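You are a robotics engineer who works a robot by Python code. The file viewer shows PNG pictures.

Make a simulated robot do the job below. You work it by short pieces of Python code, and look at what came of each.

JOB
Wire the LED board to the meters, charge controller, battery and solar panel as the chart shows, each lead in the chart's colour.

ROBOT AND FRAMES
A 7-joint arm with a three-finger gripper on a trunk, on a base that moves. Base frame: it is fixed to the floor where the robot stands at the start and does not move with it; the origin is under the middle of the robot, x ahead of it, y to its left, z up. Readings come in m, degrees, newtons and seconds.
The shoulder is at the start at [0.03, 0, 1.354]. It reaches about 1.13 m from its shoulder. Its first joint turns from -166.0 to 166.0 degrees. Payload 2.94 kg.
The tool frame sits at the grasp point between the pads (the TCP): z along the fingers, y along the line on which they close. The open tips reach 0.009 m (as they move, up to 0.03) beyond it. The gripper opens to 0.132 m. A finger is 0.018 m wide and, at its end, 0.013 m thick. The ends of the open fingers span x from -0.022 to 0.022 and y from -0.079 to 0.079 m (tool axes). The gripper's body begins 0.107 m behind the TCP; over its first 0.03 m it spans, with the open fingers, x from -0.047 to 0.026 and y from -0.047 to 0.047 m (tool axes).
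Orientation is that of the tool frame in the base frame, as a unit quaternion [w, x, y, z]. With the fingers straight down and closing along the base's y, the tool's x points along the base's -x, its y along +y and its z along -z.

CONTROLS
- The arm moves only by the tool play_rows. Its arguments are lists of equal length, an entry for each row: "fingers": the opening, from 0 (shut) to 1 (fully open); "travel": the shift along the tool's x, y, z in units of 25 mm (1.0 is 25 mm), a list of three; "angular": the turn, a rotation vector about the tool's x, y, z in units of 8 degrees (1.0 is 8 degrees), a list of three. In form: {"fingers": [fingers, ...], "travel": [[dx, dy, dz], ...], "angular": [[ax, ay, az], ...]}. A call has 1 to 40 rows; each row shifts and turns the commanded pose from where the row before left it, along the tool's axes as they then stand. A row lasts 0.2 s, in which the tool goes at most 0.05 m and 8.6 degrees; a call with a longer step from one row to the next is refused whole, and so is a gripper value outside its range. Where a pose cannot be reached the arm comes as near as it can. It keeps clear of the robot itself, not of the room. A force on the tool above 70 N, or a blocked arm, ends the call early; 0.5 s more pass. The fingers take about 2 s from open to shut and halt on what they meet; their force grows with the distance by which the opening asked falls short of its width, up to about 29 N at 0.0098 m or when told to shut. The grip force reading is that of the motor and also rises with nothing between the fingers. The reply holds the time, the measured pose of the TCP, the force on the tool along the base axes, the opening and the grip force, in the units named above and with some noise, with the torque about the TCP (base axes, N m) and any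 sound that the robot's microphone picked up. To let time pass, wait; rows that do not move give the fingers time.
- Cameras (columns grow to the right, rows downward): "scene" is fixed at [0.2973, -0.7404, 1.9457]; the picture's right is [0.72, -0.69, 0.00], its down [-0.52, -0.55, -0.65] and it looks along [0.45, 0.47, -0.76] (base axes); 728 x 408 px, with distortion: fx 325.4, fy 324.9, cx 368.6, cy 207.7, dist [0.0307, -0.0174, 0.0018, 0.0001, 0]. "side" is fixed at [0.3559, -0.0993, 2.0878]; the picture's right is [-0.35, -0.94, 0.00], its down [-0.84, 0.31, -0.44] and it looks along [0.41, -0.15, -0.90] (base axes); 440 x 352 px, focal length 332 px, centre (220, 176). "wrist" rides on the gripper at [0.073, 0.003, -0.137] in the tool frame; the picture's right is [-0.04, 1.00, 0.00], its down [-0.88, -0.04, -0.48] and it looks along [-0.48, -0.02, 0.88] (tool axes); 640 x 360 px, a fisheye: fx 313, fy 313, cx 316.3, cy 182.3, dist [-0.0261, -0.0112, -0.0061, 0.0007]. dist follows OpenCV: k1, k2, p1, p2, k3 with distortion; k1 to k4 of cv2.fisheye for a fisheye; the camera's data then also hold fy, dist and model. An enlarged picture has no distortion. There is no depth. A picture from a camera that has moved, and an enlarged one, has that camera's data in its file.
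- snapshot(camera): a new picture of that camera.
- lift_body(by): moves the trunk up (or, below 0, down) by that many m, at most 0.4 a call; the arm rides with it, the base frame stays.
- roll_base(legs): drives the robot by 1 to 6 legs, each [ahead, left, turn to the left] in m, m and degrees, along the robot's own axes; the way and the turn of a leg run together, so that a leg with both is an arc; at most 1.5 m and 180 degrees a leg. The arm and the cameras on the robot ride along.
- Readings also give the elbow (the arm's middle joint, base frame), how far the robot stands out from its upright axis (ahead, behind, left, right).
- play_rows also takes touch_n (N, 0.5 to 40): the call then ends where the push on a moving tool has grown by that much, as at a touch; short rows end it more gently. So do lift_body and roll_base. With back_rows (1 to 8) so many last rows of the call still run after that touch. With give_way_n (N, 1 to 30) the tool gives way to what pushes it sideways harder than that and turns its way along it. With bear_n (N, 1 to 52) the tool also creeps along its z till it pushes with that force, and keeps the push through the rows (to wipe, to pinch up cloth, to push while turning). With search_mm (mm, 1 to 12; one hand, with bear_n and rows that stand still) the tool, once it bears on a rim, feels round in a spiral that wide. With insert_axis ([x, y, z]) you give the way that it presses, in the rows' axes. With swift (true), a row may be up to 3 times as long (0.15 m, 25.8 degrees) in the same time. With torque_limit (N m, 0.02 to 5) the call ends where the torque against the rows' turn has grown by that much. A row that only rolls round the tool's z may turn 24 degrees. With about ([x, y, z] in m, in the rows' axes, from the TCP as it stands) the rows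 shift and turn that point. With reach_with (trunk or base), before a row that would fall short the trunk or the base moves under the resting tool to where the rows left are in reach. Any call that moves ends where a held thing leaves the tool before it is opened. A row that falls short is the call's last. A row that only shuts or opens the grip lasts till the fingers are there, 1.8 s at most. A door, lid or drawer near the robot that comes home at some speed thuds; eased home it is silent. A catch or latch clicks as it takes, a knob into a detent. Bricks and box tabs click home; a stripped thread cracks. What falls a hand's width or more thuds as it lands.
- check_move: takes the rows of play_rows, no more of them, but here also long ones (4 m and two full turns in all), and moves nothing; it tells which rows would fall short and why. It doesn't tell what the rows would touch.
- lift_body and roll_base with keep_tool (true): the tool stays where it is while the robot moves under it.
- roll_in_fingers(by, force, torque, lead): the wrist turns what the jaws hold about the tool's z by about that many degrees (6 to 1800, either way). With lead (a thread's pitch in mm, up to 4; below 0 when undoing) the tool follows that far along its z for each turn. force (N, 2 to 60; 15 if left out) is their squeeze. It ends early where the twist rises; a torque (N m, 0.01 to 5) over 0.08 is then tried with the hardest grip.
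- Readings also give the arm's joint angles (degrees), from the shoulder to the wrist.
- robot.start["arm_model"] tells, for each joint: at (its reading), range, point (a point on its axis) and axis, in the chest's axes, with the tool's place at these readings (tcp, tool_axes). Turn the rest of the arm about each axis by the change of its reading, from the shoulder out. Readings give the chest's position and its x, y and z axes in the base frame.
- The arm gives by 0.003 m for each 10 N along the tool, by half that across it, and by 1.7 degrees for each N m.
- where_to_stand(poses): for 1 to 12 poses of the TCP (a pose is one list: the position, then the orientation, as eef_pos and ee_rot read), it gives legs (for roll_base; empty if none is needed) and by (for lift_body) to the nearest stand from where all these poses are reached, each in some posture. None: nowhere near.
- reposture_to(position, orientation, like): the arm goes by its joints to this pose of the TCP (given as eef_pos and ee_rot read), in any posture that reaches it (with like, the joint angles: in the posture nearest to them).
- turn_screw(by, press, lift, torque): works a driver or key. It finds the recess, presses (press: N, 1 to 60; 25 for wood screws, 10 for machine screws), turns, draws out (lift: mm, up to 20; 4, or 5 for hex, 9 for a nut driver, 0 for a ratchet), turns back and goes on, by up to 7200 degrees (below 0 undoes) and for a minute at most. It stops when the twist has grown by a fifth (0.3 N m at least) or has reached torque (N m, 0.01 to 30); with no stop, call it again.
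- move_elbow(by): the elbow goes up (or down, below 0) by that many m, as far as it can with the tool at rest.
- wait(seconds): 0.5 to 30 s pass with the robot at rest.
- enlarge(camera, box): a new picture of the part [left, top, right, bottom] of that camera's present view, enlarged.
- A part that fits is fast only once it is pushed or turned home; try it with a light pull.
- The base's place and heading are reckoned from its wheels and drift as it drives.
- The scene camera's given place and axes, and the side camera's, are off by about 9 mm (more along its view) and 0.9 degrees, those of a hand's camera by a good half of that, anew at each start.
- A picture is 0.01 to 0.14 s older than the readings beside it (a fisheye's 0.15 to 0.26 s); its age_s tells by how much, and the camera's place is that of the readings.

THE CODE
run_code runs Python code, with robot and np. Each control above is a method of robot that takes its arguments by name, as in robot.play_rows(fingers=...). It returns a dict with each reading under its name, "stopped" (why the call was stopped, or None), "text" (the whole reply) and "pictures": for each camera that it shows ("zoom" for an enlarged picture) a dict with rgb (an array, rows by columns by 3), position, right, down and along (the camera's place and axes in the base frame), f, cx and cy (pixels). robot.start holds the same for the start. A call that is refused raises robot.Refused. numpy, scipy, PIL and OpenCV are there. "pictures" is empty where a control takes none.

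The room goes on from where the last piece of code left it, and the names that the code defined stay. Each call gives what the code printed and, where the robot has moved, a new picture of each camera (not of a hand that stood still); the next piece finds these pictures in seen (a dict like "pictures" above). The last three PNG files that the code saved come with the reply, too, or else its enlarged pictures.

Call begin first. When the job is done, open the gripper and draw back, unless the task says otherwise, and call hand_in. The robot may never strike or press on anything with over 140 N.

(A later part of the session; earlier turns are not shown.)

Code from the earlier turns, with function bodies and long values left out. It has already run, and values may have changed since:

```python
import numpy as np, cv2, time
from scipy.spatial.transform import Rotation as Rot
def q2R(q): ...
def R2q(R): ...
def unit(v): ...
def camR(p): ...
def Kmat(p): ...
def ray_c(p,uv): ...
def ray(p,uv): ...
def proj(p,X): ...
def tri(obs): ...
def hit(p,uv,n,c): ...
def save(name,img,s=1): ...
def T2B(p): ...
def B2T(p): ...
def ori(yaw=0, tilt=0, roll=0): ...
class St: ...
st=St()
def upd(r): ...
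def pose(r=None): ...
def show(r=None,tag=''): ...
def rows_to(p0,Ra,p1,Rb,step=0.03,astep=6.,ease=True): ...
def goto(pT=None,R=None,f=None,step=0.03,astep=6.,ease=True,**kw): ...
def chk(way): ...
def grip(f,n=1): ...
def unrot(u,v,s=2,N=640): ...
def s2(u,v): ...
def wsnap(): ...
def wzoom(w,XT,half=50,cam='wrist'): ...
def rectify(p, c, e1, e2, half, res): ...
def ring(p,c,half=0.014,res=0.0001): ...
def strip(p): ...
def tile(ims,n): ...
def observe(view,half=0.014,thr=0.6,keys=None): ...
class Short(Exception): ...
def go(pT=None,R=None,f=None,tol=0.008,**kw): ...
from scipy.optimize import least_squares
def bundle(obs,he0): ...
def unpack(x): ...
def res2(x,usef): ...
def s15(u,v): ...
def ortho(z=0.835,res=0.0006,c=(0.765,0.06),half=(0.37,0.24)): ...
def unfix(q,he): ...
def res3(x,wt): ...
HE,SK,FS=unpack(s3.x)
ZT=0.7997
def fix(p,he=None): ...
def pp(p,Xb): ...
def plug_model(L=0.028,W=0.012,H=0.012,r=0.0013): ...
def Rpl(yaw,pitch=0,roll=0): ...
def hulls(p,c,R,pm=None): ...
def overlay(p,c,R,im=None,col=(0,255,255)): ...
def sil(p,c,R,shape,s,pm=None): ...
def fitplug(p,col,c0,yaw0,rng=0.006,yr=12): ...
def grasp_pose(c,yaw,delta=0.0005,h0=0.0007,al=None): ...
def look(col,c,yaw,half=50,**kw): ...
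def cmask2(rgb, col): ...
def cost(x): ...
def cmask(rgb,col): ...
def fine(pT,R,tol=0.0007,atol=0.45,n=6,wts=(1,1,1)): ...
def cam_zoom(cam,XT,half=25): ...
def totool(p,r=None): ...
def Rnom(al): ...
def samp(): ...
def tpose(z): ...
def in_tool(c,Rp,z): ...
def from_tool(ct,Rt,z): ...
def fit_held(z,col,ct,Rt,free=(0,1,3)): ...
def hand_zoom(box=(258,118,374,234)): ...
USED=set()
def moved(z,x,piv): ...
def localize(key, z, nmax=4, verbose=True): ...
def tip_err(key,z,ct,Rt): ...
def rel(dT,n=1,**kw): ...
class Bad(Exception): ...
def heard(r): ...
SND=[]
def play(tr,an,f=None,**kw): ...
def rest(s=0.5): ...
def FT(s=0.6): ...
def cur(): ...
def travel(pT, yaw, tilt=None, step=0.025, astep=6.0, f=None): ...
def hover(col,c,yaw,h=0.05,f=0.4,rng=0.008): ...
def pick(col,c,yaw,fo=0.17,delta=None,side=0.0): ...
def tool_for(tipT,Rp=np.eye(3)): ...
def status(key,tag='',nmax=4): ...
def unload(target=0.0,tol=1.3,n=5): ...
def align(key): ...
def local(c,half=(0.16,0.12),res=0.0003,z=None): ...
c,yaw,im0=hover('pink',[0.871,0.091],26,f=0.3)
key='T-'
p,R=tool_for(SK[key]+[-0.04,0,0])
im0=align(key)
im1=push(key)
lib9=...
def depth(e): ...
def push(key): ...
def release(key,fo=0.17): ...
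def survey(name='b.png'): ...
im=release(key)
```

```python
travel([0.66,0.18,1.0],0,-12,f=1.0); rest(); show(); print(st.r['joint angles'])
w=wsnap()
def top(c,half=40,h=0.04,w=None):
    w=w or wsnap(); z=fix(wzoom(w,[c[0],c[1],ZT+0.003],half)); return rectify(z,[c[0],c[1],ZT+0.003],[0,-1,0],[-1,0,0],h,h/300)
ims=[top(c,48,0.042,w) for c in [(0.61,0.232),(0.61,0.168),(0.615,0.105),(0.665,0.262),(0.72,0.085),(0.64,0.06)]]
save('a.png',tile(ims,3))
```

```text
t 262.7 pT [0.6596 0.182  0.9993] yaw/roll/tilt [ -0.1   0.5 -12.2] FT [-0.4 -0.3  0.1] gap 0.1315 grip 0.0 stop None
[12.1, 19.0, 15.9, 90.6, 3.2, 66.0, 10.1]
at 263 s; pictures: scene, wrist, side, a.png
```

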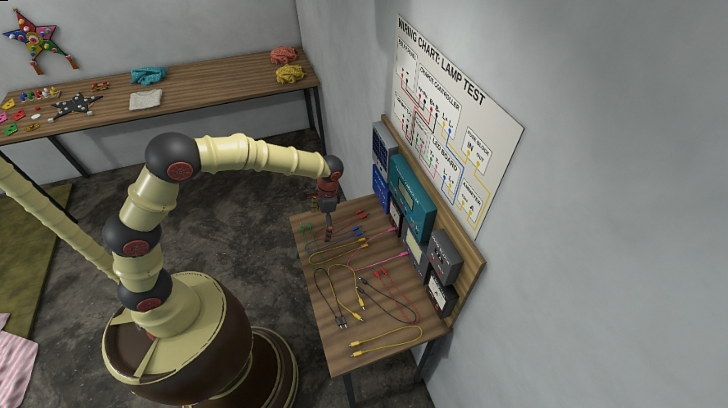

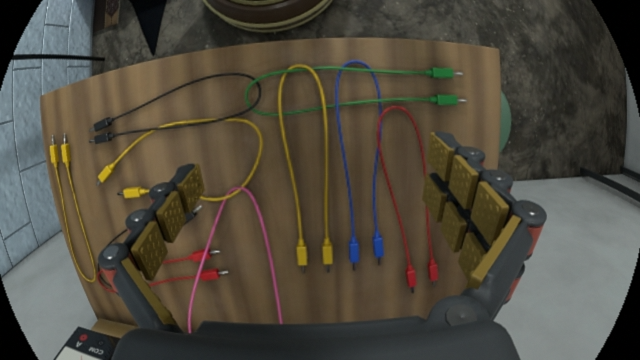

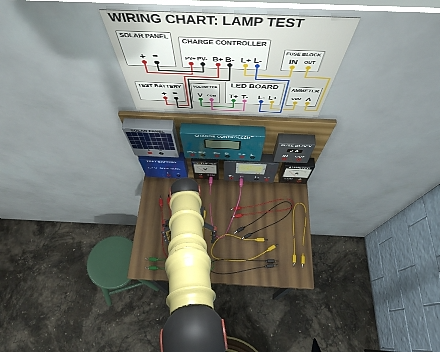

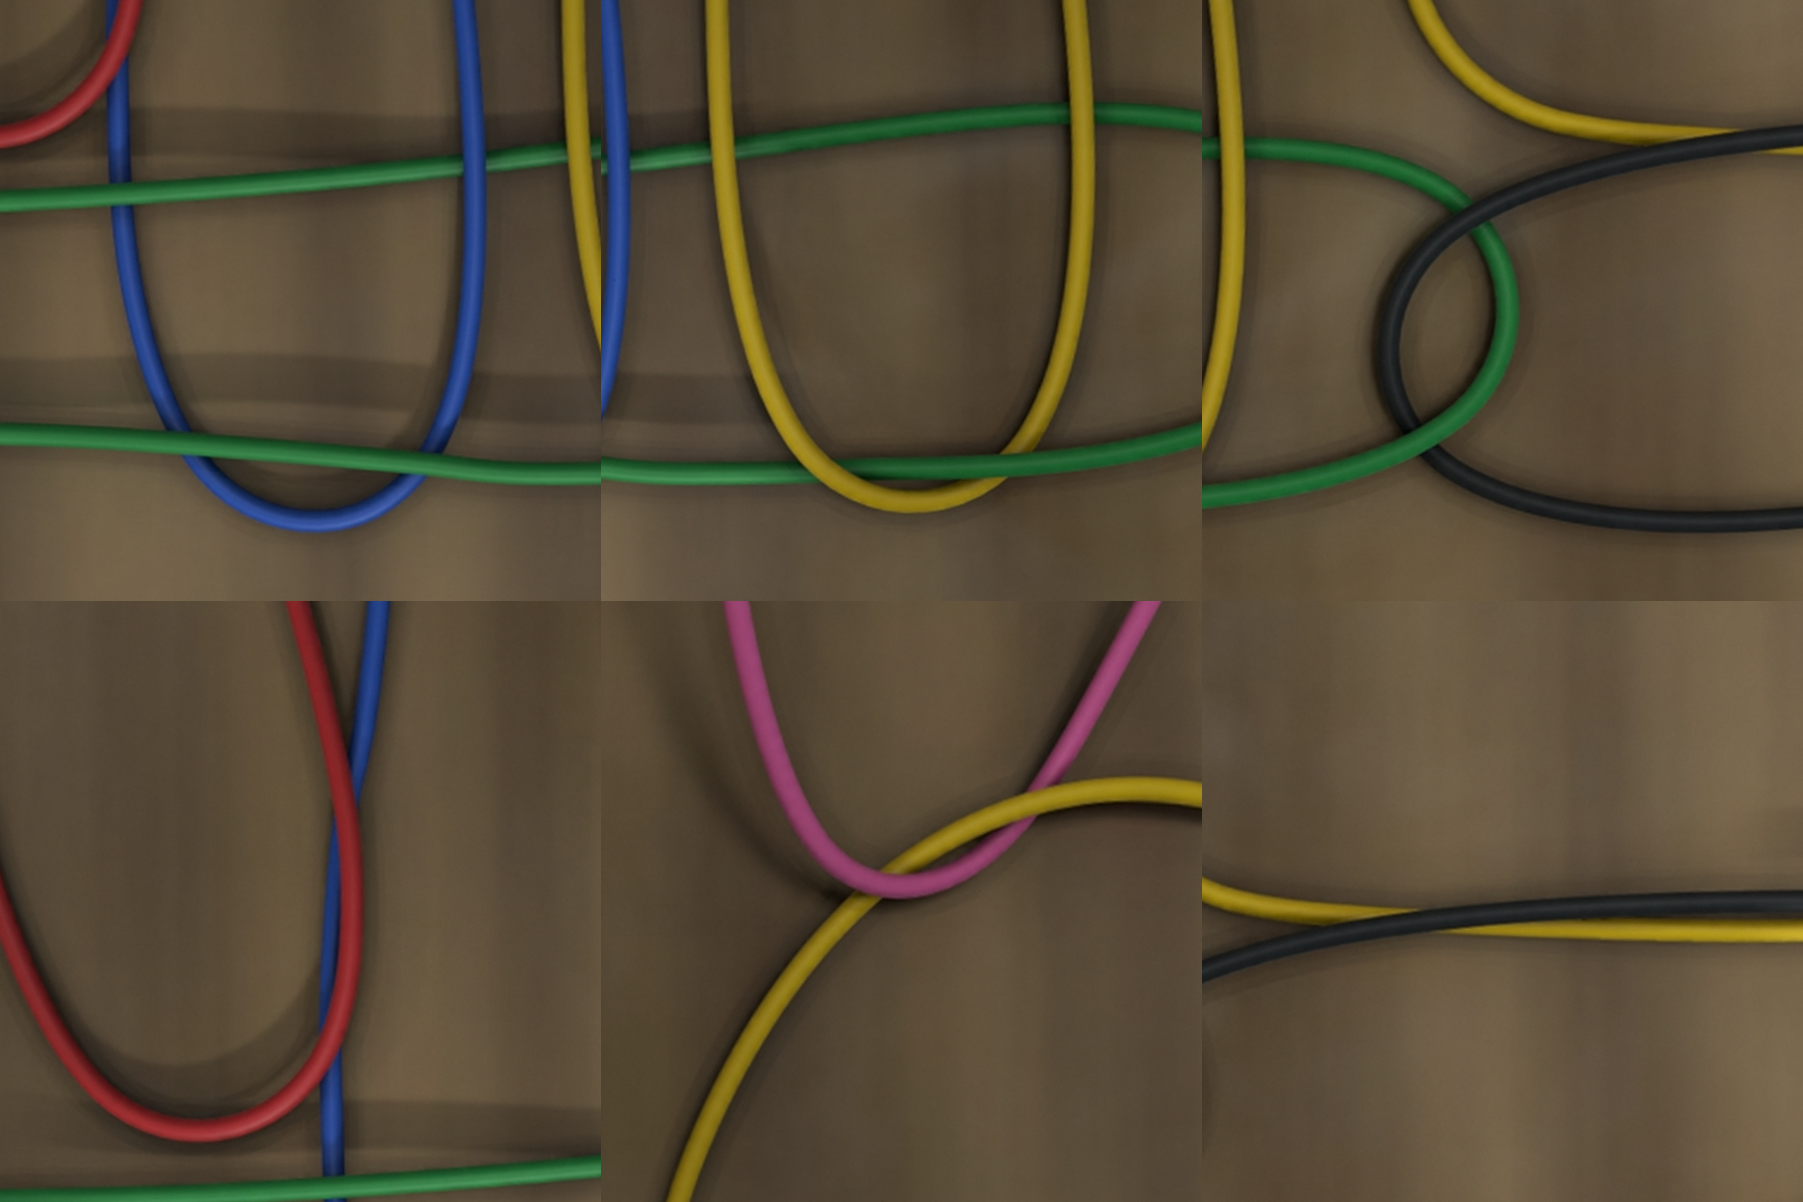

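```python
travel([0.80,-0.13,1.0],0,0,f=1.0); rest(); show()
w=wsnap()
ims=[top(c,55,0.05,w) for c in [(0.84,-0.10),(0.865,-0.185)]]
save('a.png',tile(ims,2))
travel([0.70,-0.10,1.0],0,-12); rest()
save('b.png',local([0.68,-0.09],(0.19,0.13),0.00032))
```

```text
t 267.5 pT [ 0.7999 -0.1312  1.0009] yaw/roll/tilt [-0.2 -0.4  0.3] FT [0.5 1.3 0.8] gap 0.1315 grip 0.1 stop None
at 270 s; pictures: scene, wrist, side, a.png, b.png
```

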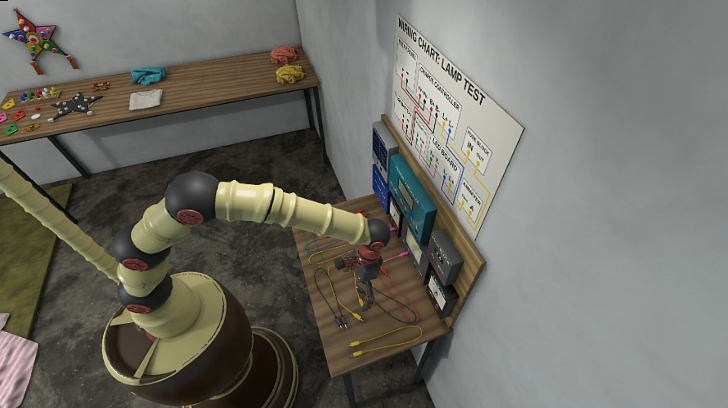

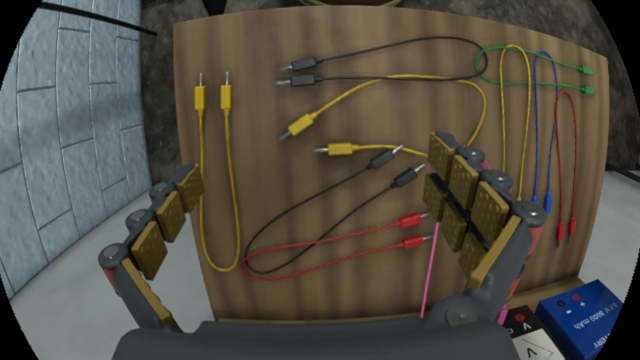

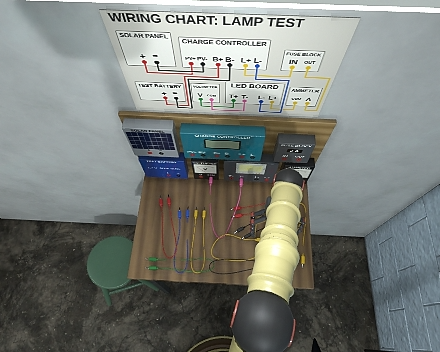

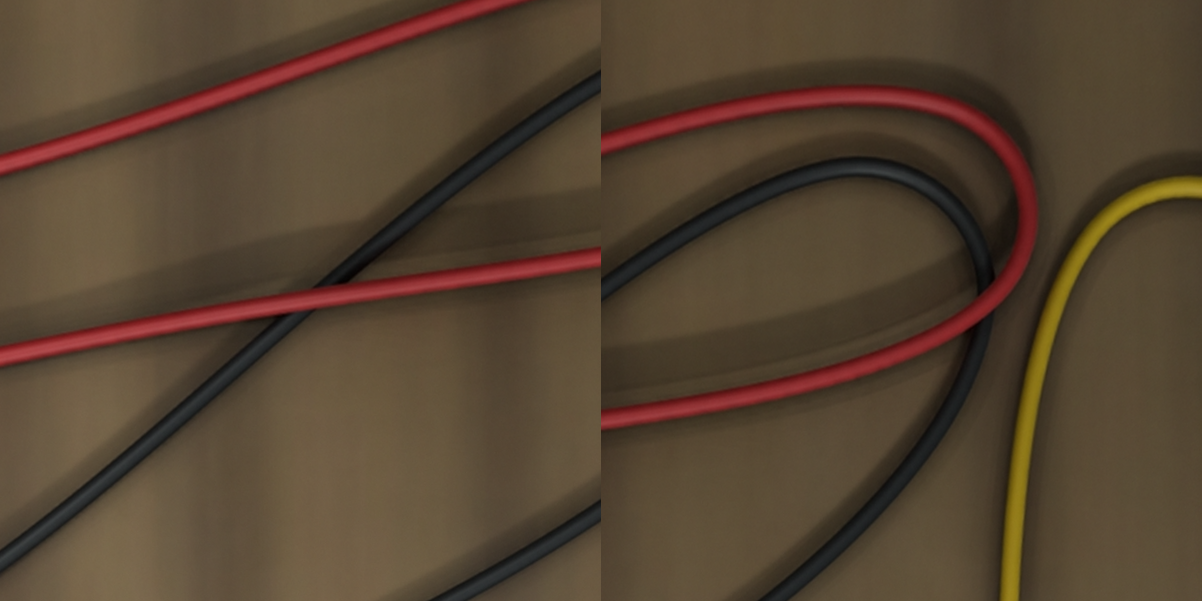

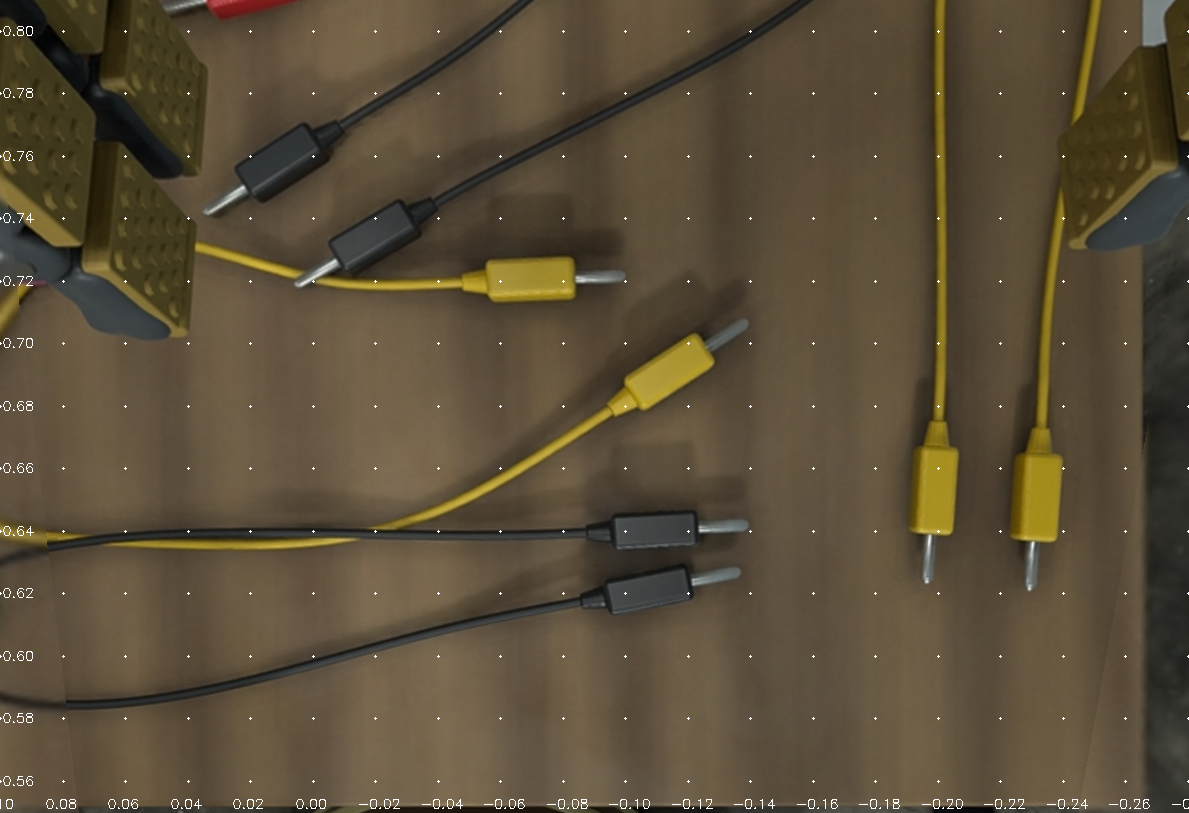

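```python
travel([0.68,-0.10,0.93],-59,f=0.35)
c,yaw,im0=hover('yellow',[0.690,-0.114],-59,f=0.35)
im1=pick('yellow',c,yaw); show()
travel([0.66,-0.09,1.0],-80,step=0.012); rest(); show()
def scene(box=(250,150,490,390)):
    return robot.enlarge(camera='scene',box=list(box))['pictures']['zoom']['rgb']
save('a.png',tile([im0,im1],2)); save('b.png',scene((260,210,470,370)),1.8)
```

```text
plug yellow [ 0.6917 -0.1155  0.8057] -57.3 fill 0.982
at table: along -2.3 across -2.3 dz -1.5 eefz 0.8334 fill 0.87
at table: along 0.3 across 0.0 dz -0.3 eefz 0.8331 fill 0.88
gap 0.012 grip 28.5 F [-0.1 -0.6 -0.6]
held [-0.0093 -0.0002  0.0298] [-0.2 -0.2] 0.92 gap 0.012
 t 289.8 pT [ 0.6809 -0.1009  0.8576] yaw/roll/tilt [-57.2  -0.2  12.3] FT [-0.5 -0.3 -0.3] gap 0.012 grip 29.5 stop None
 t 293.8 pT [ 0.6601 -0.0915  1.0015] yaw/roll/tilt [-80.1   0.2  11.8] FT [-0.7 -0.2  0.2] gap 0.012 grip 28.7 stop None
at 294 s; pictures: scene, wrist, side, a.png, b.png
```

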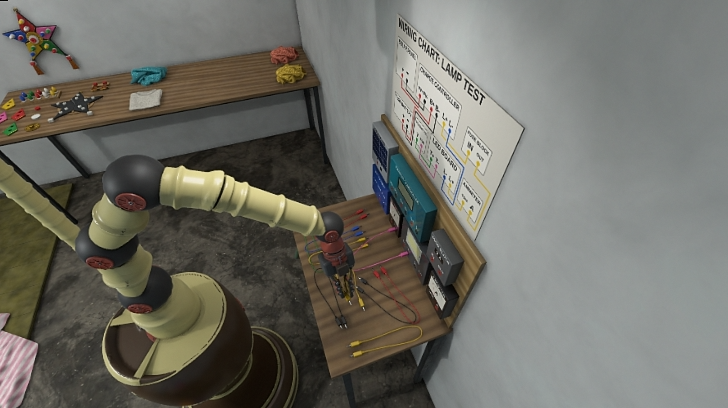

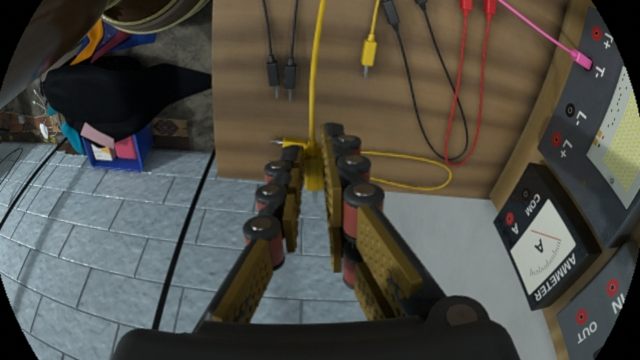

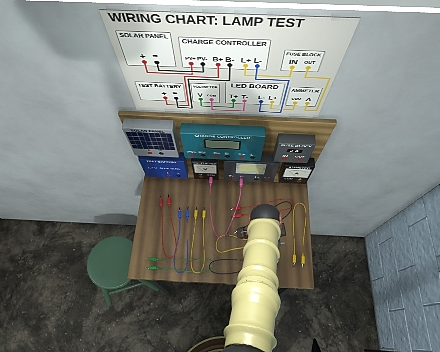

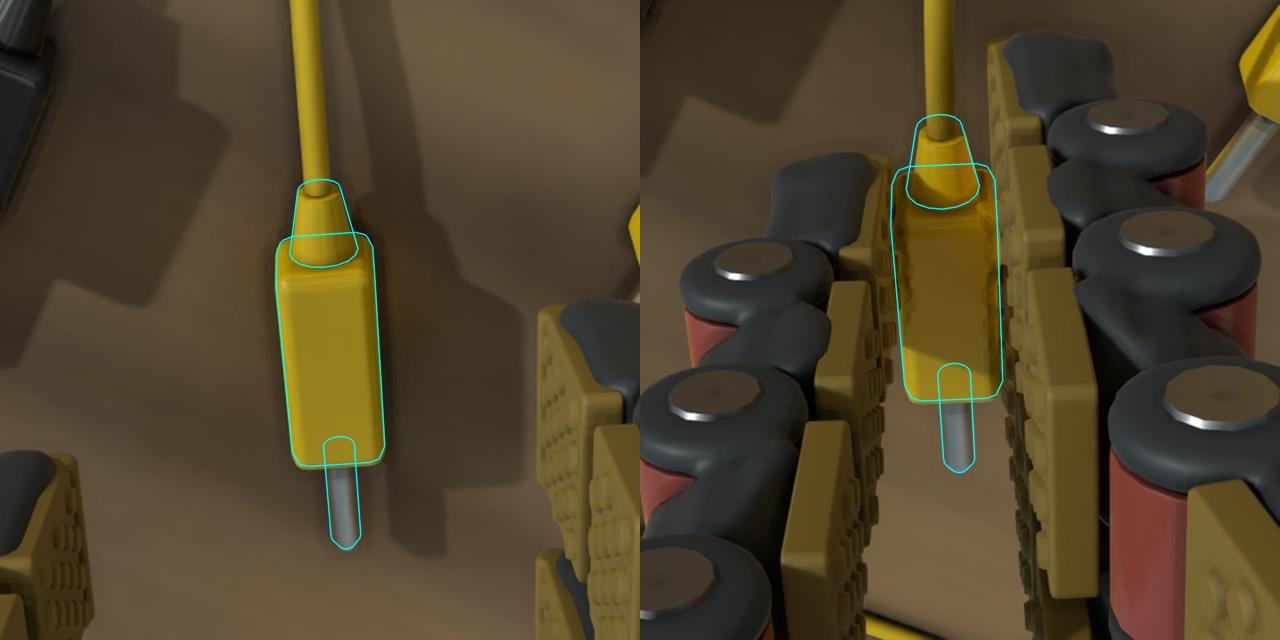

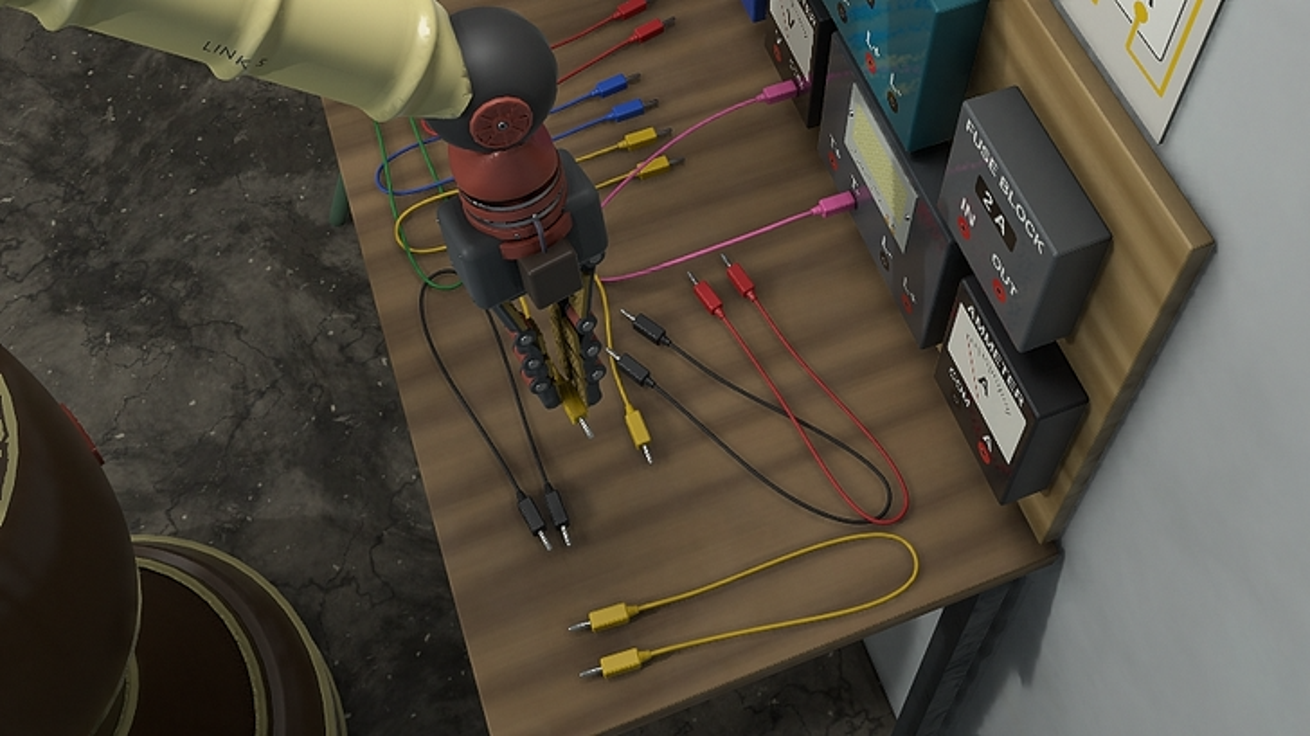

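```python
travel([0.65,-0.02,1.15],-50,20,step=0.012); rest(); show(); a=scene((260,170,470,330))
travel([0.64,0.0,1.28],-40,30,step=0.01); rest(); show(); b=scene((260,170,470,330)); print(st.r['joint angles'])
save('a.png',a,1.6); save('b.png',b,1.6)
```

```text
t 298.8 pT [ 0.652  -0.0191  1.147 ] yaw/roll/tilt [-49.9   0.1  20.1] FT [ 0.   0.  -0.4] gap 0.012 grip 29.3 stop None
 t 303.5 pT [ 0.6361 -0.0011  1.2833] yaw/roll/tilt [-39.8  -0.1  30.3] FT [-0.4  0.4 -0.7] gap 0.012 grip 28.8 stop None
[19.8, -13.1, 12.8, 99.2, -23.6, 60.5, 51.8]
at 303 s; pictures: scene, wrist, side, a.png, b.png
```

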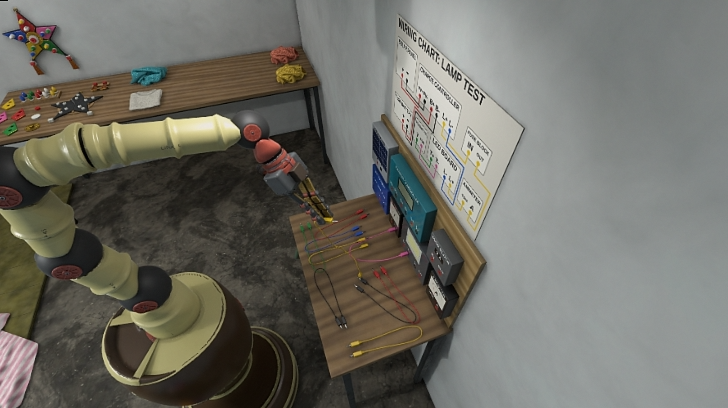

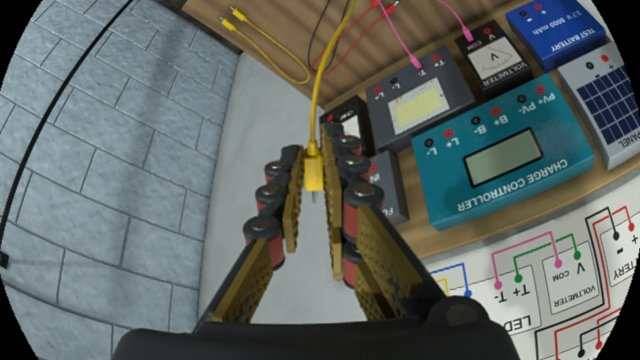

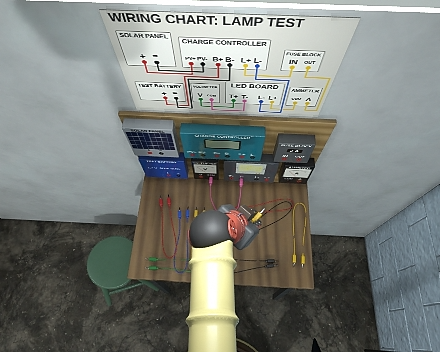

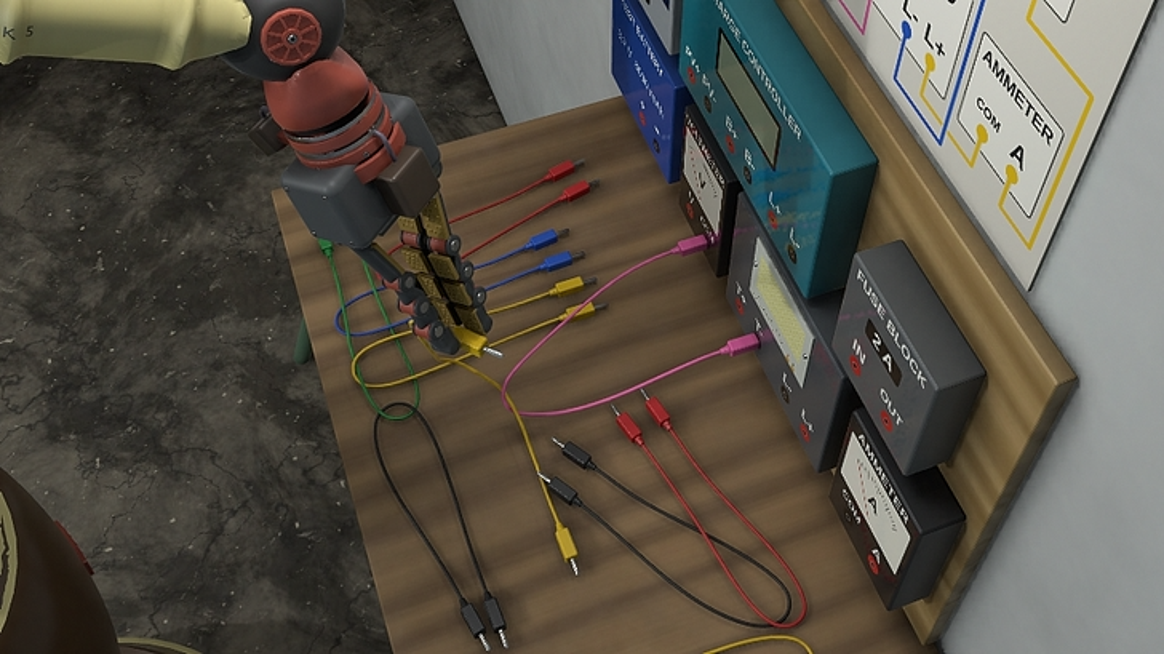

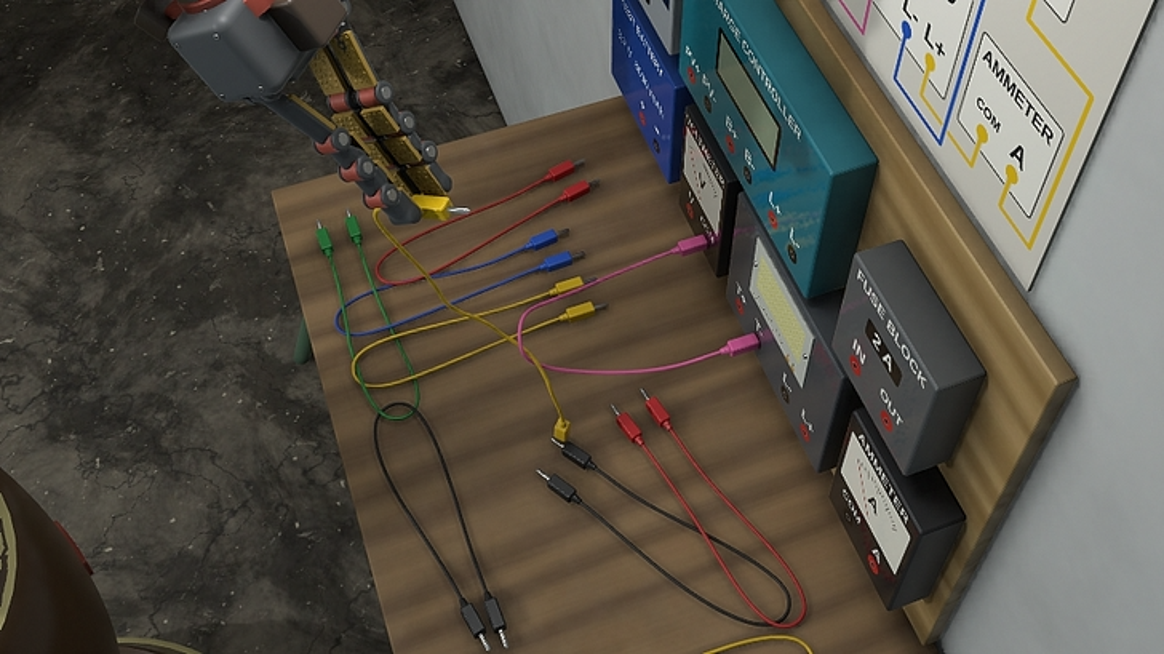

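```python
ims=[]
for p,yw,tl in [([0.62,0.03,1.35],-30,40),([0.60,0.06,1.42],-20,50)]:
    travel(p,yw,tl,step=0.008,astep=3); rest(1.0); show(); ims.append(scene((260,150,470,310)))
print(st.r['joint angles'])
save('a.png',ims[0],1.6); save('b.png',ims[1],1.6)
```

```text
t 307.4 pT [0.6217 0.0309 1.3474] yaw/roll/tilt [-30.1   0.1  39.8] FT [0.6 0.7 0.2] gap 0.012 grip 29.0 stop None
 t 312.1 pT [0.6011 0.0587 1.4214] yaw/roll/tilt [-20.3  -0.3  49.9] FT [-0.4 -0.7 -0.7] gap 0.012 grip 29.2 stop None
[9.4, -25.5, 9.2, 102.4, -32.4, 54.3, 44.2]
at 312 s; pictures: scene, wrist, side, a.png, b.png
```

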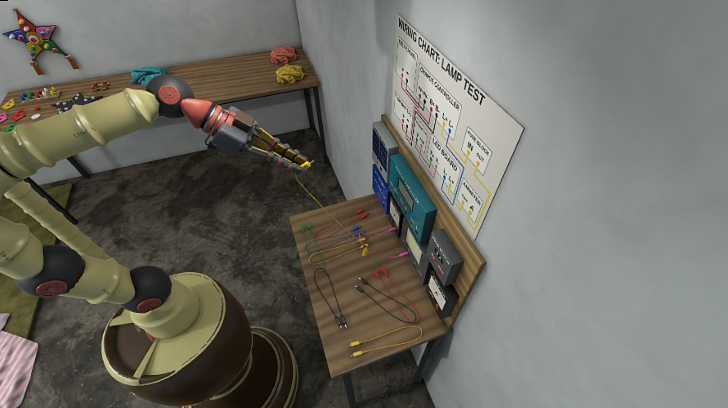

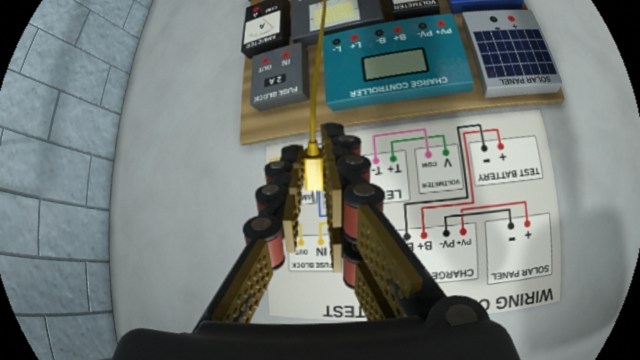

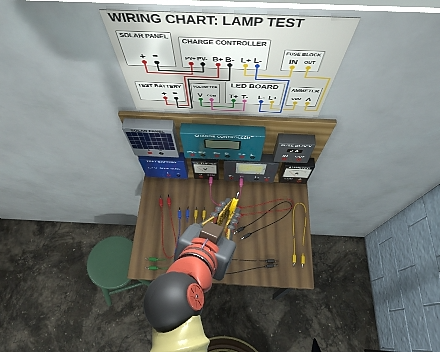

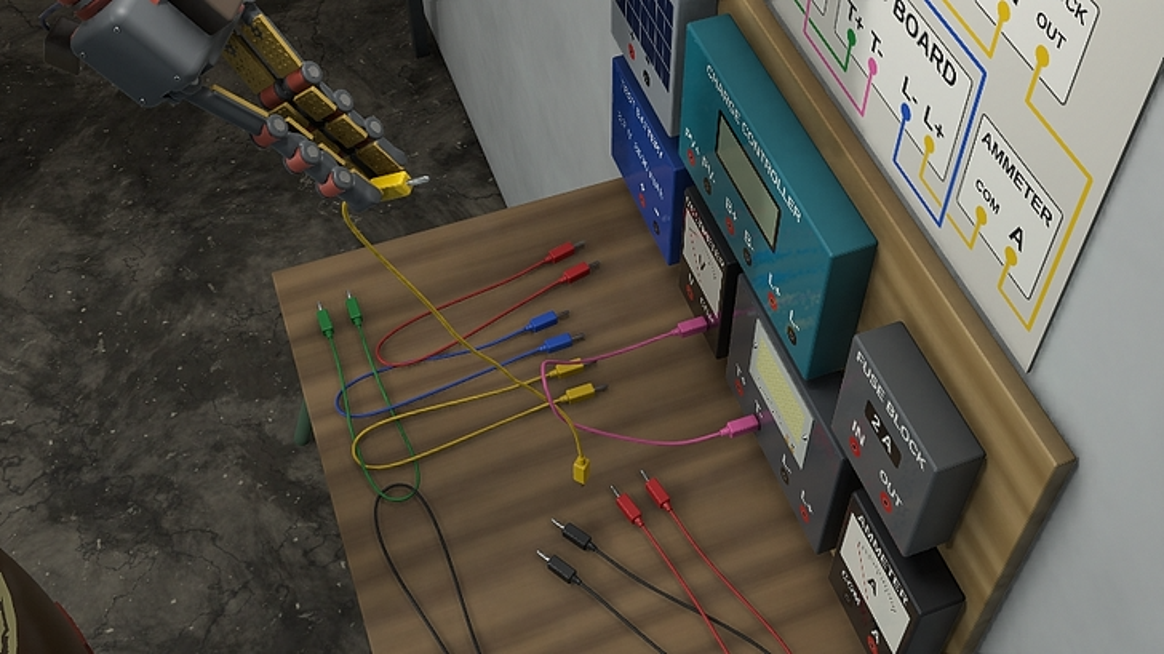

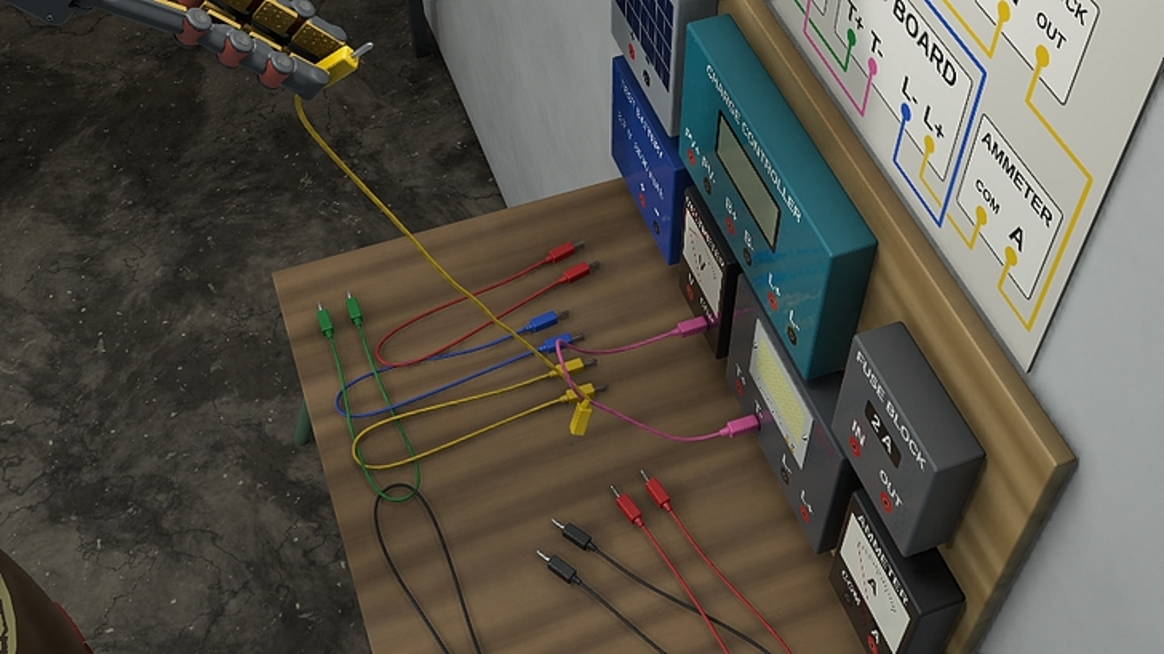

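```python
ims=[]
for p,yw,tl in [([0.57,0.08,1.46],-15,55),([0.55,0.09,1.50],-10,60)]:
    travel(p,yw,tl,step=0.008,astep=3); rest(1.0); show(); ims.append(scene((280,150,440,270)))
print(st.r['joint angles'])
save('a.png',ims[0],1.6); save('b.png',ims[1],1.6)
```

```text
t 315.7 pT [0.5705 0.0806 1.4603] yaw/roll/tilt [-14.9  -0.   54.7] FT [ 0.4  0.7 -1.2] gap 0.012 grip 29.0 stop None
 t 319.9 pT [0.5482 0.0896 1.4997] yaw/roll/tilt [-9.8  0.3 60.2] FT [-0.7  0.4 -0.2] gap 0.012 grip 28.6 stop None
[3.1, -33.7, 6.5, 104.5, -34.1, 51.5, 39.4]
at 321 s; pictures: scene, wrist, side, a.png, b.png
```

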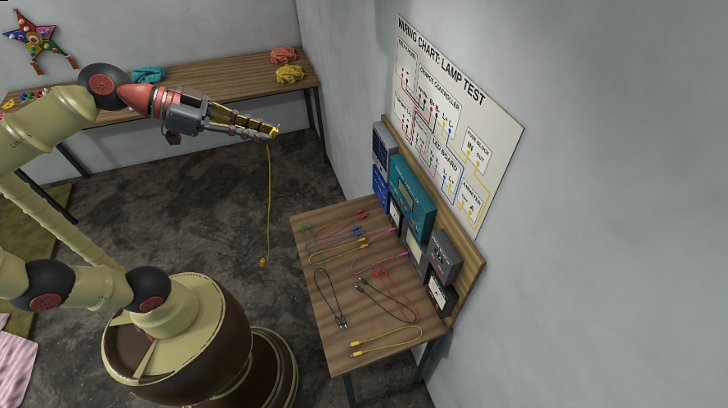

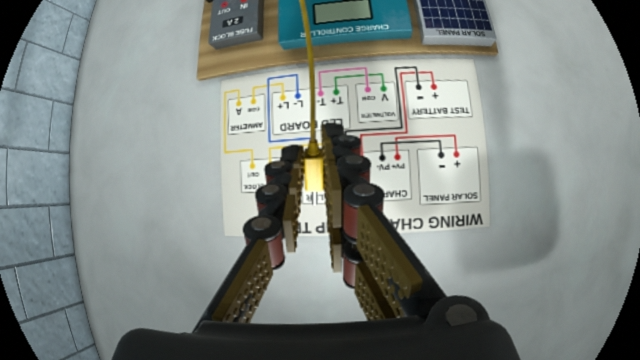

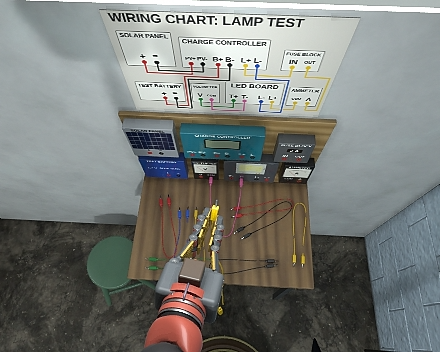

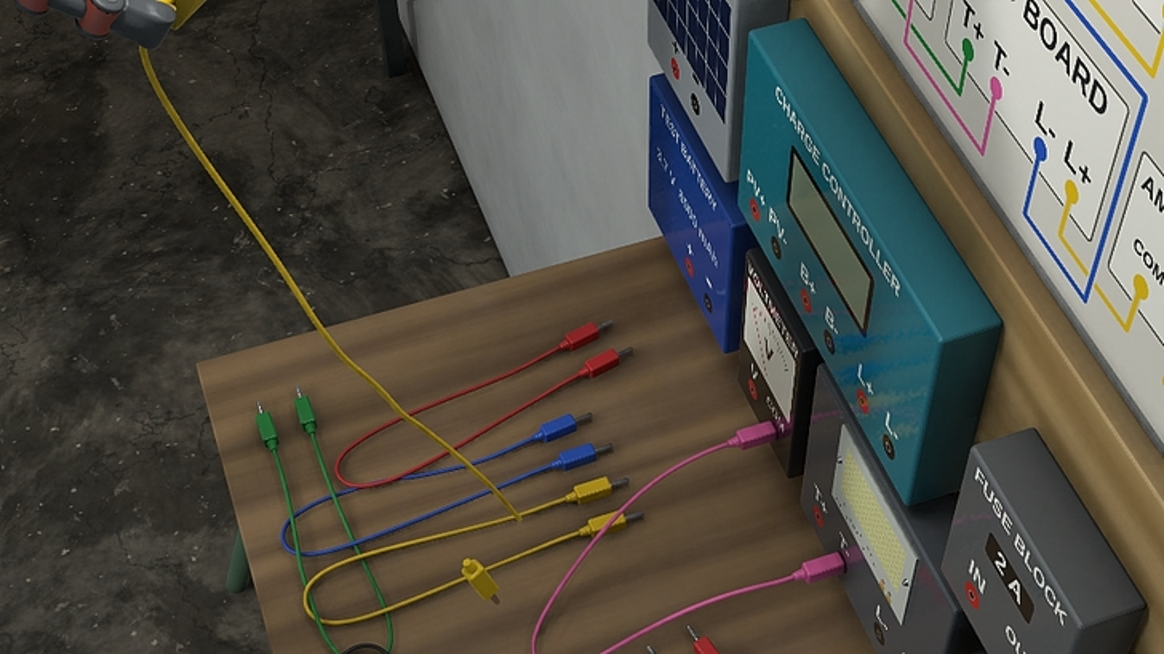

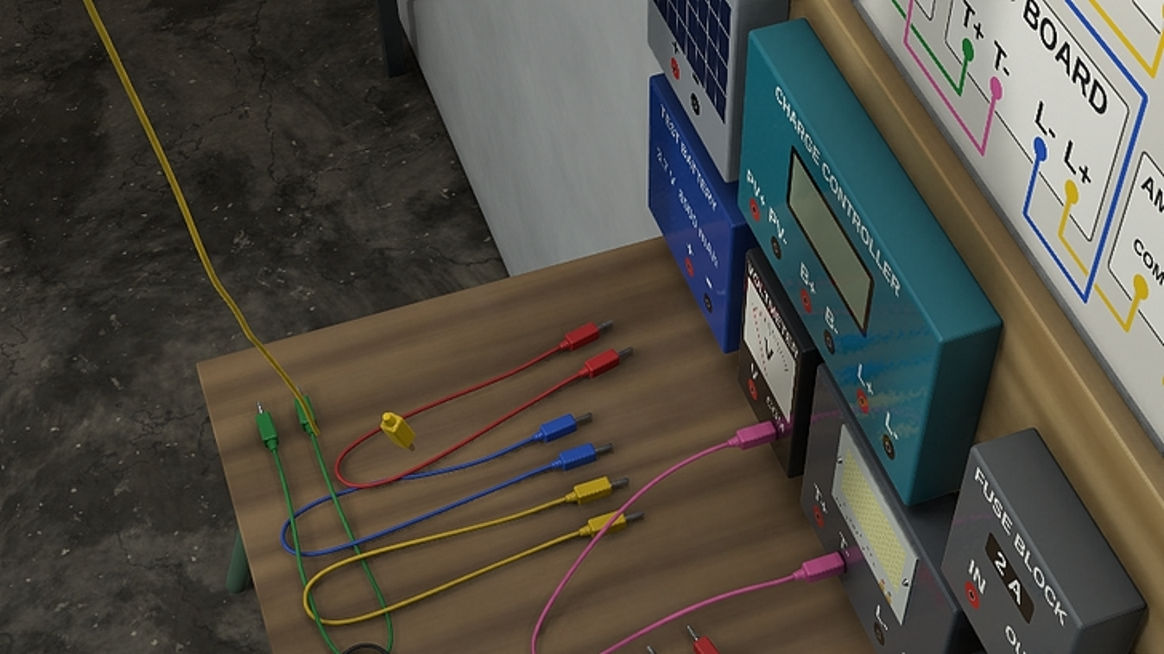

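```python
travel([0.72,0.07,1.50],0,55,step=0.008,astep=3); rest(10); show()
CAL={'scene':np.zeros(6),'side':np.zeros(6)}
def cfix(p,cam):
    he=CAL[cam]; q=dict(p); R=camR(p); U,_,Vt=np.linalg.svd(R); R=U@Vt
    q['position']=np.array(p['position'])+R@he[3:6]
    R=R@Rot.from_rotvec(he[:3]).as_matrix(); q['right'],q['down'],q['along']=R.T; return q
def redblob(p,c,half=0.022):
    im=rectify(p,c,[0,-1,0],[0,0,-1],half,0.0002).astype(np.float32)
    m=((im[...,0]-im[...,1])/(im[...,0]+im[...,1]+10)>0.25).astype(np.uint8); m=cv2.morphologyEx(m,cv2.MORPH_CLOSE,np.ones((31,31),np.uint8))
    n,l,s_,cen=cv2.connectedComponentsWithStats(m)
    ok=[i for i in range(1,n) if 3000<s_[i,4]<8000 and 60<s_[i,2]<105 and 60<s_[i,3]<110]
    if not ok: return None
    N=(im.shape[0]-1)/2; i=ok[0]; return np.array(c)+[0,-(cen[i][0]-N)*0.0002,-(cen[i][1]-N)*0.0002]
CO={}
for cam in CAL:
    CO[cam]=[]
    for k in ['S+','PV+','B+','cL+','IN','OUT','bat+','V','T+','L+','A']:
        zz=cam_zoom(cam,SK[k],32); X=redblob(zz,SK[k],0.03)
        if X is not None: CO[cam].append((strip(zz),pp(zz,T2B(X))[0],SK[k])); print(cam,k,((X-SK[k])*1000).round(1))
    for col,c,yw in [('green',(0.622,0.342),88),('green',(0.589,0.337),90),('yellow',(0.654,-0.199),180),('yellow',(0.652,-0.232),180),('blue',(0.815,0.226),0)]:
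        zz=cam_zoom(cam,[*c,ZT+0.006],32); c2,y2,q=fitplug(zz,col,c,yw,rng=0.014,yr=0)
        print(cam,col,((c2[:2]-c)*1000).round(1),round(q,2))
        if q>0.75: CO[cam].append((strip(zz),pp(zz,T2B(c2))[0],np.array([*c,ZT+0.006])))
    def rs(x):
        CAL[cam]=x; return np.r_[np.concatenate([np.cross(T2B(X)-cfix(p,cam)['position'],ray(cfix(p,cam),uv)) for p,uv,X in CO[cam]])*1000,x[:3]/0.016,x[3:]/0.009]
    s=least_squares(rs,np.zeros(6),x_scale=0.01,loss='soft_l1'); CAL[cam]=s.x; print(cam,np.degrees(s.x[:3]),s.x[3:]*1000,np.linalg.norm(s.fun[:-6].reshape(-1,3),axis=1).round(1))
def view(cam,box): return cfix(robot.enlarge(camera=cam,box=list(box))['pictures']['zoom'],cam)
va=view('scene',(270,160,470,360)); vb=view('side',(125,160,325,320)); save('a.png',va['rgb'],1.6); save('b.png',vb['rgb'],2)
```

```text
t 341.1 pT [0.7197 0.0721 1.5009] yaw/roll/tilt [-0.  -0.3 55.2] FT [-0.3  0.3 -0.4] gap 0.012 grip 28.8 stop None
scene S+ [ 0.  16.1 -7.5]
scene PV+ [ 0.  11.6 -7.5]
scene B+ [ 0.   9.1 -7.1]
scene cL+ [ 0.   7.6 -6.8]
scene IN [ 0.   4.7 -6. ]
scene OUT [ 0.   4.4 -6.2]
scene bat+ [ 0.  13.6 -7.4]
scene V [ 0.  10.7 -7.3]
scene T+ [ 0.   8.1 -6.6]
scene L+ [ 0.   6.1 -6. ]
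scene green [-3.4  3.6] 0.67
scene green [-3.   3.2] 0.69
scene yellow [-2.1  1.5] 0.58
scene yellow [-2.3  1.5] 0.52
scene blue [-4.4  5.4] 0.78
scene [-0.4514  0.1683  0.1936] [ 1.4614 -7.2097  5.8323] [0.5 0.3 0.5 0.2 0.1 0.3 0.5 0.3 0.3 0.3 0.7]
side S+ [ 0.  -9.5  0.2]
side PV+ [  0.  -11.    2.8]
side IN [  0.  -10.4   8.6]
side OUT [ 0.  -9.8  9.5]
side bat+ [  0.  -11.5   2.2]
side L+ [  0.  -11.2  10. ]
side A [  0.  -11.   12.5]
side green [  1.1 -16.1] 0.69
side green [  1.7 -16.4] 0.68
side yellow [  5.2 -15.9] 0.74
side yellow [  5.3 -15.9] 0.75
side blue [  0.9 -12.8] 0.74
side [-0.2341 -0.242   0.5228] [-6.3389 -3.2502  4.153 ] [0.4 0.5 0.3 0.2 0.3 0.3 0.4 0.5]
at 344 s; pictures: scene, wrist, side, a.png, b.png
```

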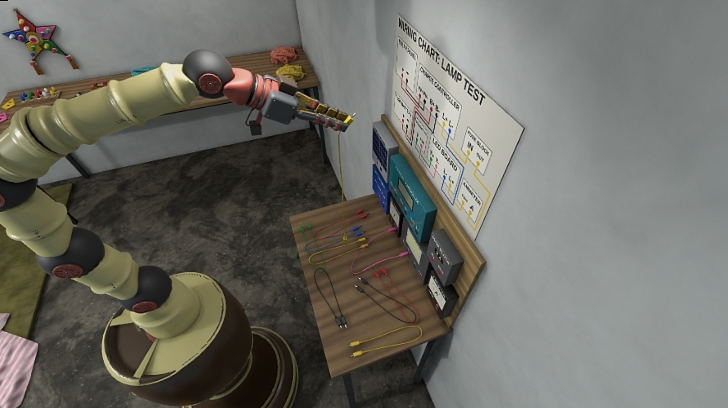

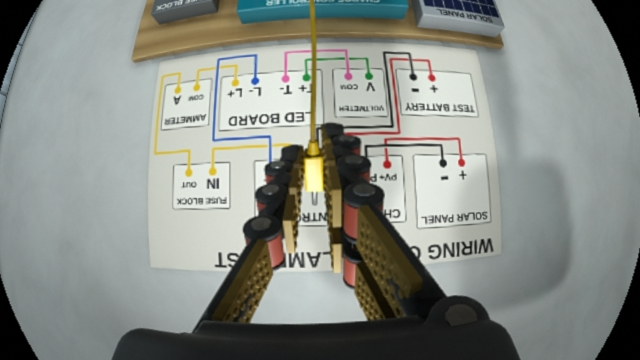

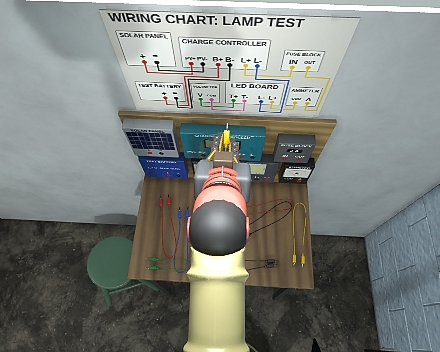

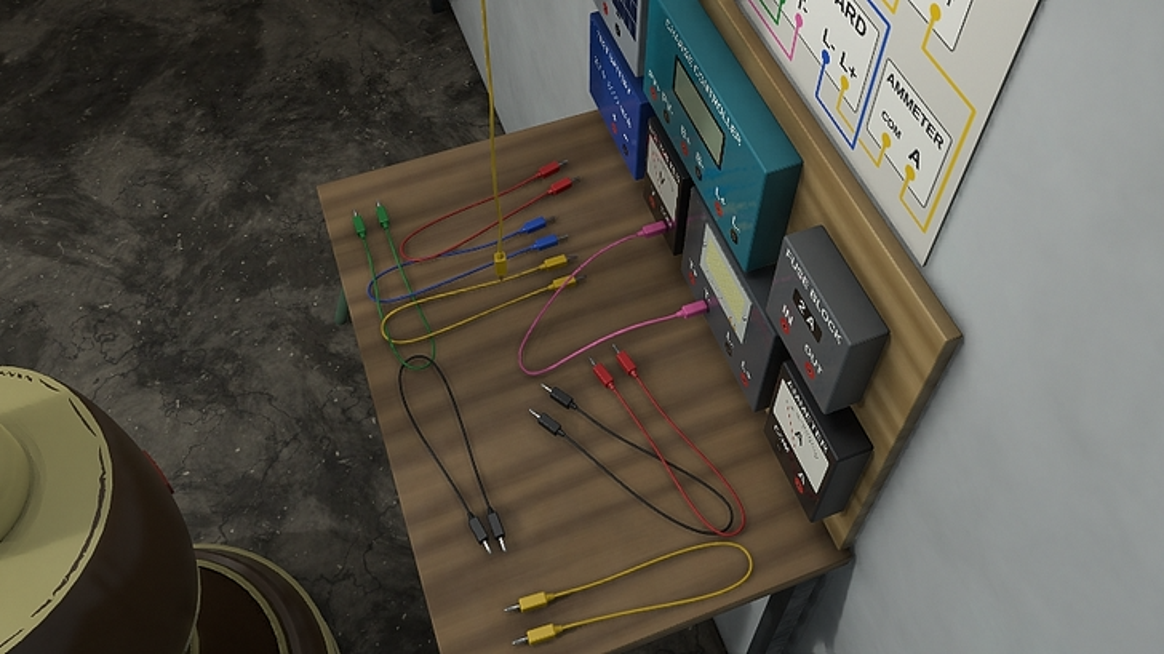

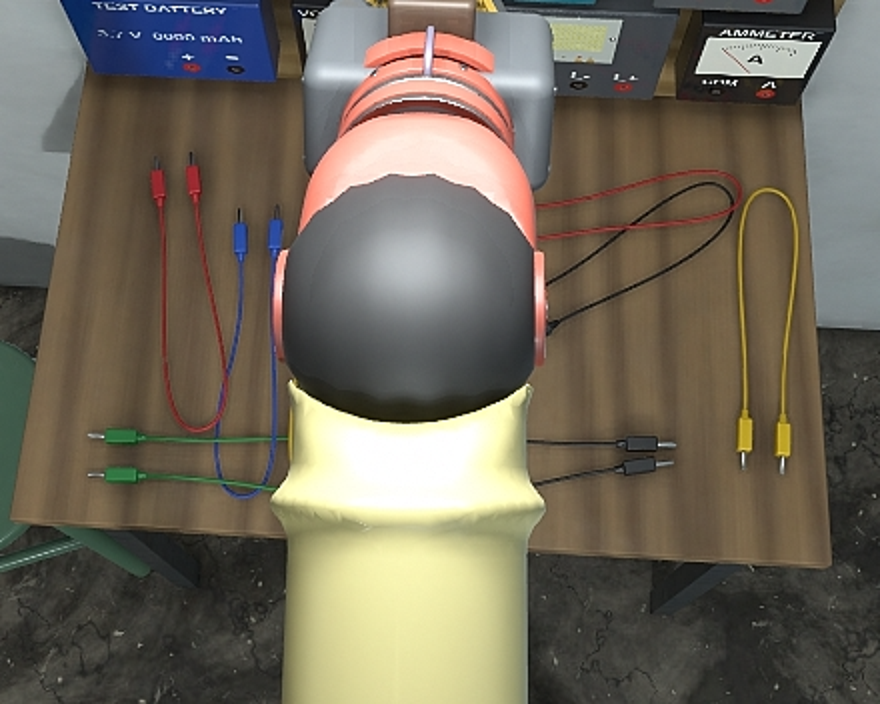

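```python
def sc(u,v,s): return ((u+0.5)/s-0.5,(v+0.5)/s-0.5)
print(B2T(hit(va,sc(501,281,1.6),T2B([0,1,0]),0.072)),B2T(hit(va,sc(500,264,1.6),T2B([0,1,0]),0.072)))
ims=[]
for i in range(4):
    rest(0.5); ims.append(view('scene',(320,210,380,260))['rgb'])
save('a.png',tile(ims,2))
zc=robot.enlarge(camera='wrist',box=[140,30,510,290])['pictures']['zoom']; save('b.png',np.rot90(zc['rgb'],2),1.8)
```

```text
[0.7143 0.072  0.9863] [0.7151 0.072  1.018 ]
at 346 s; pictures: scene, wrist, side, a.png, b.png
```

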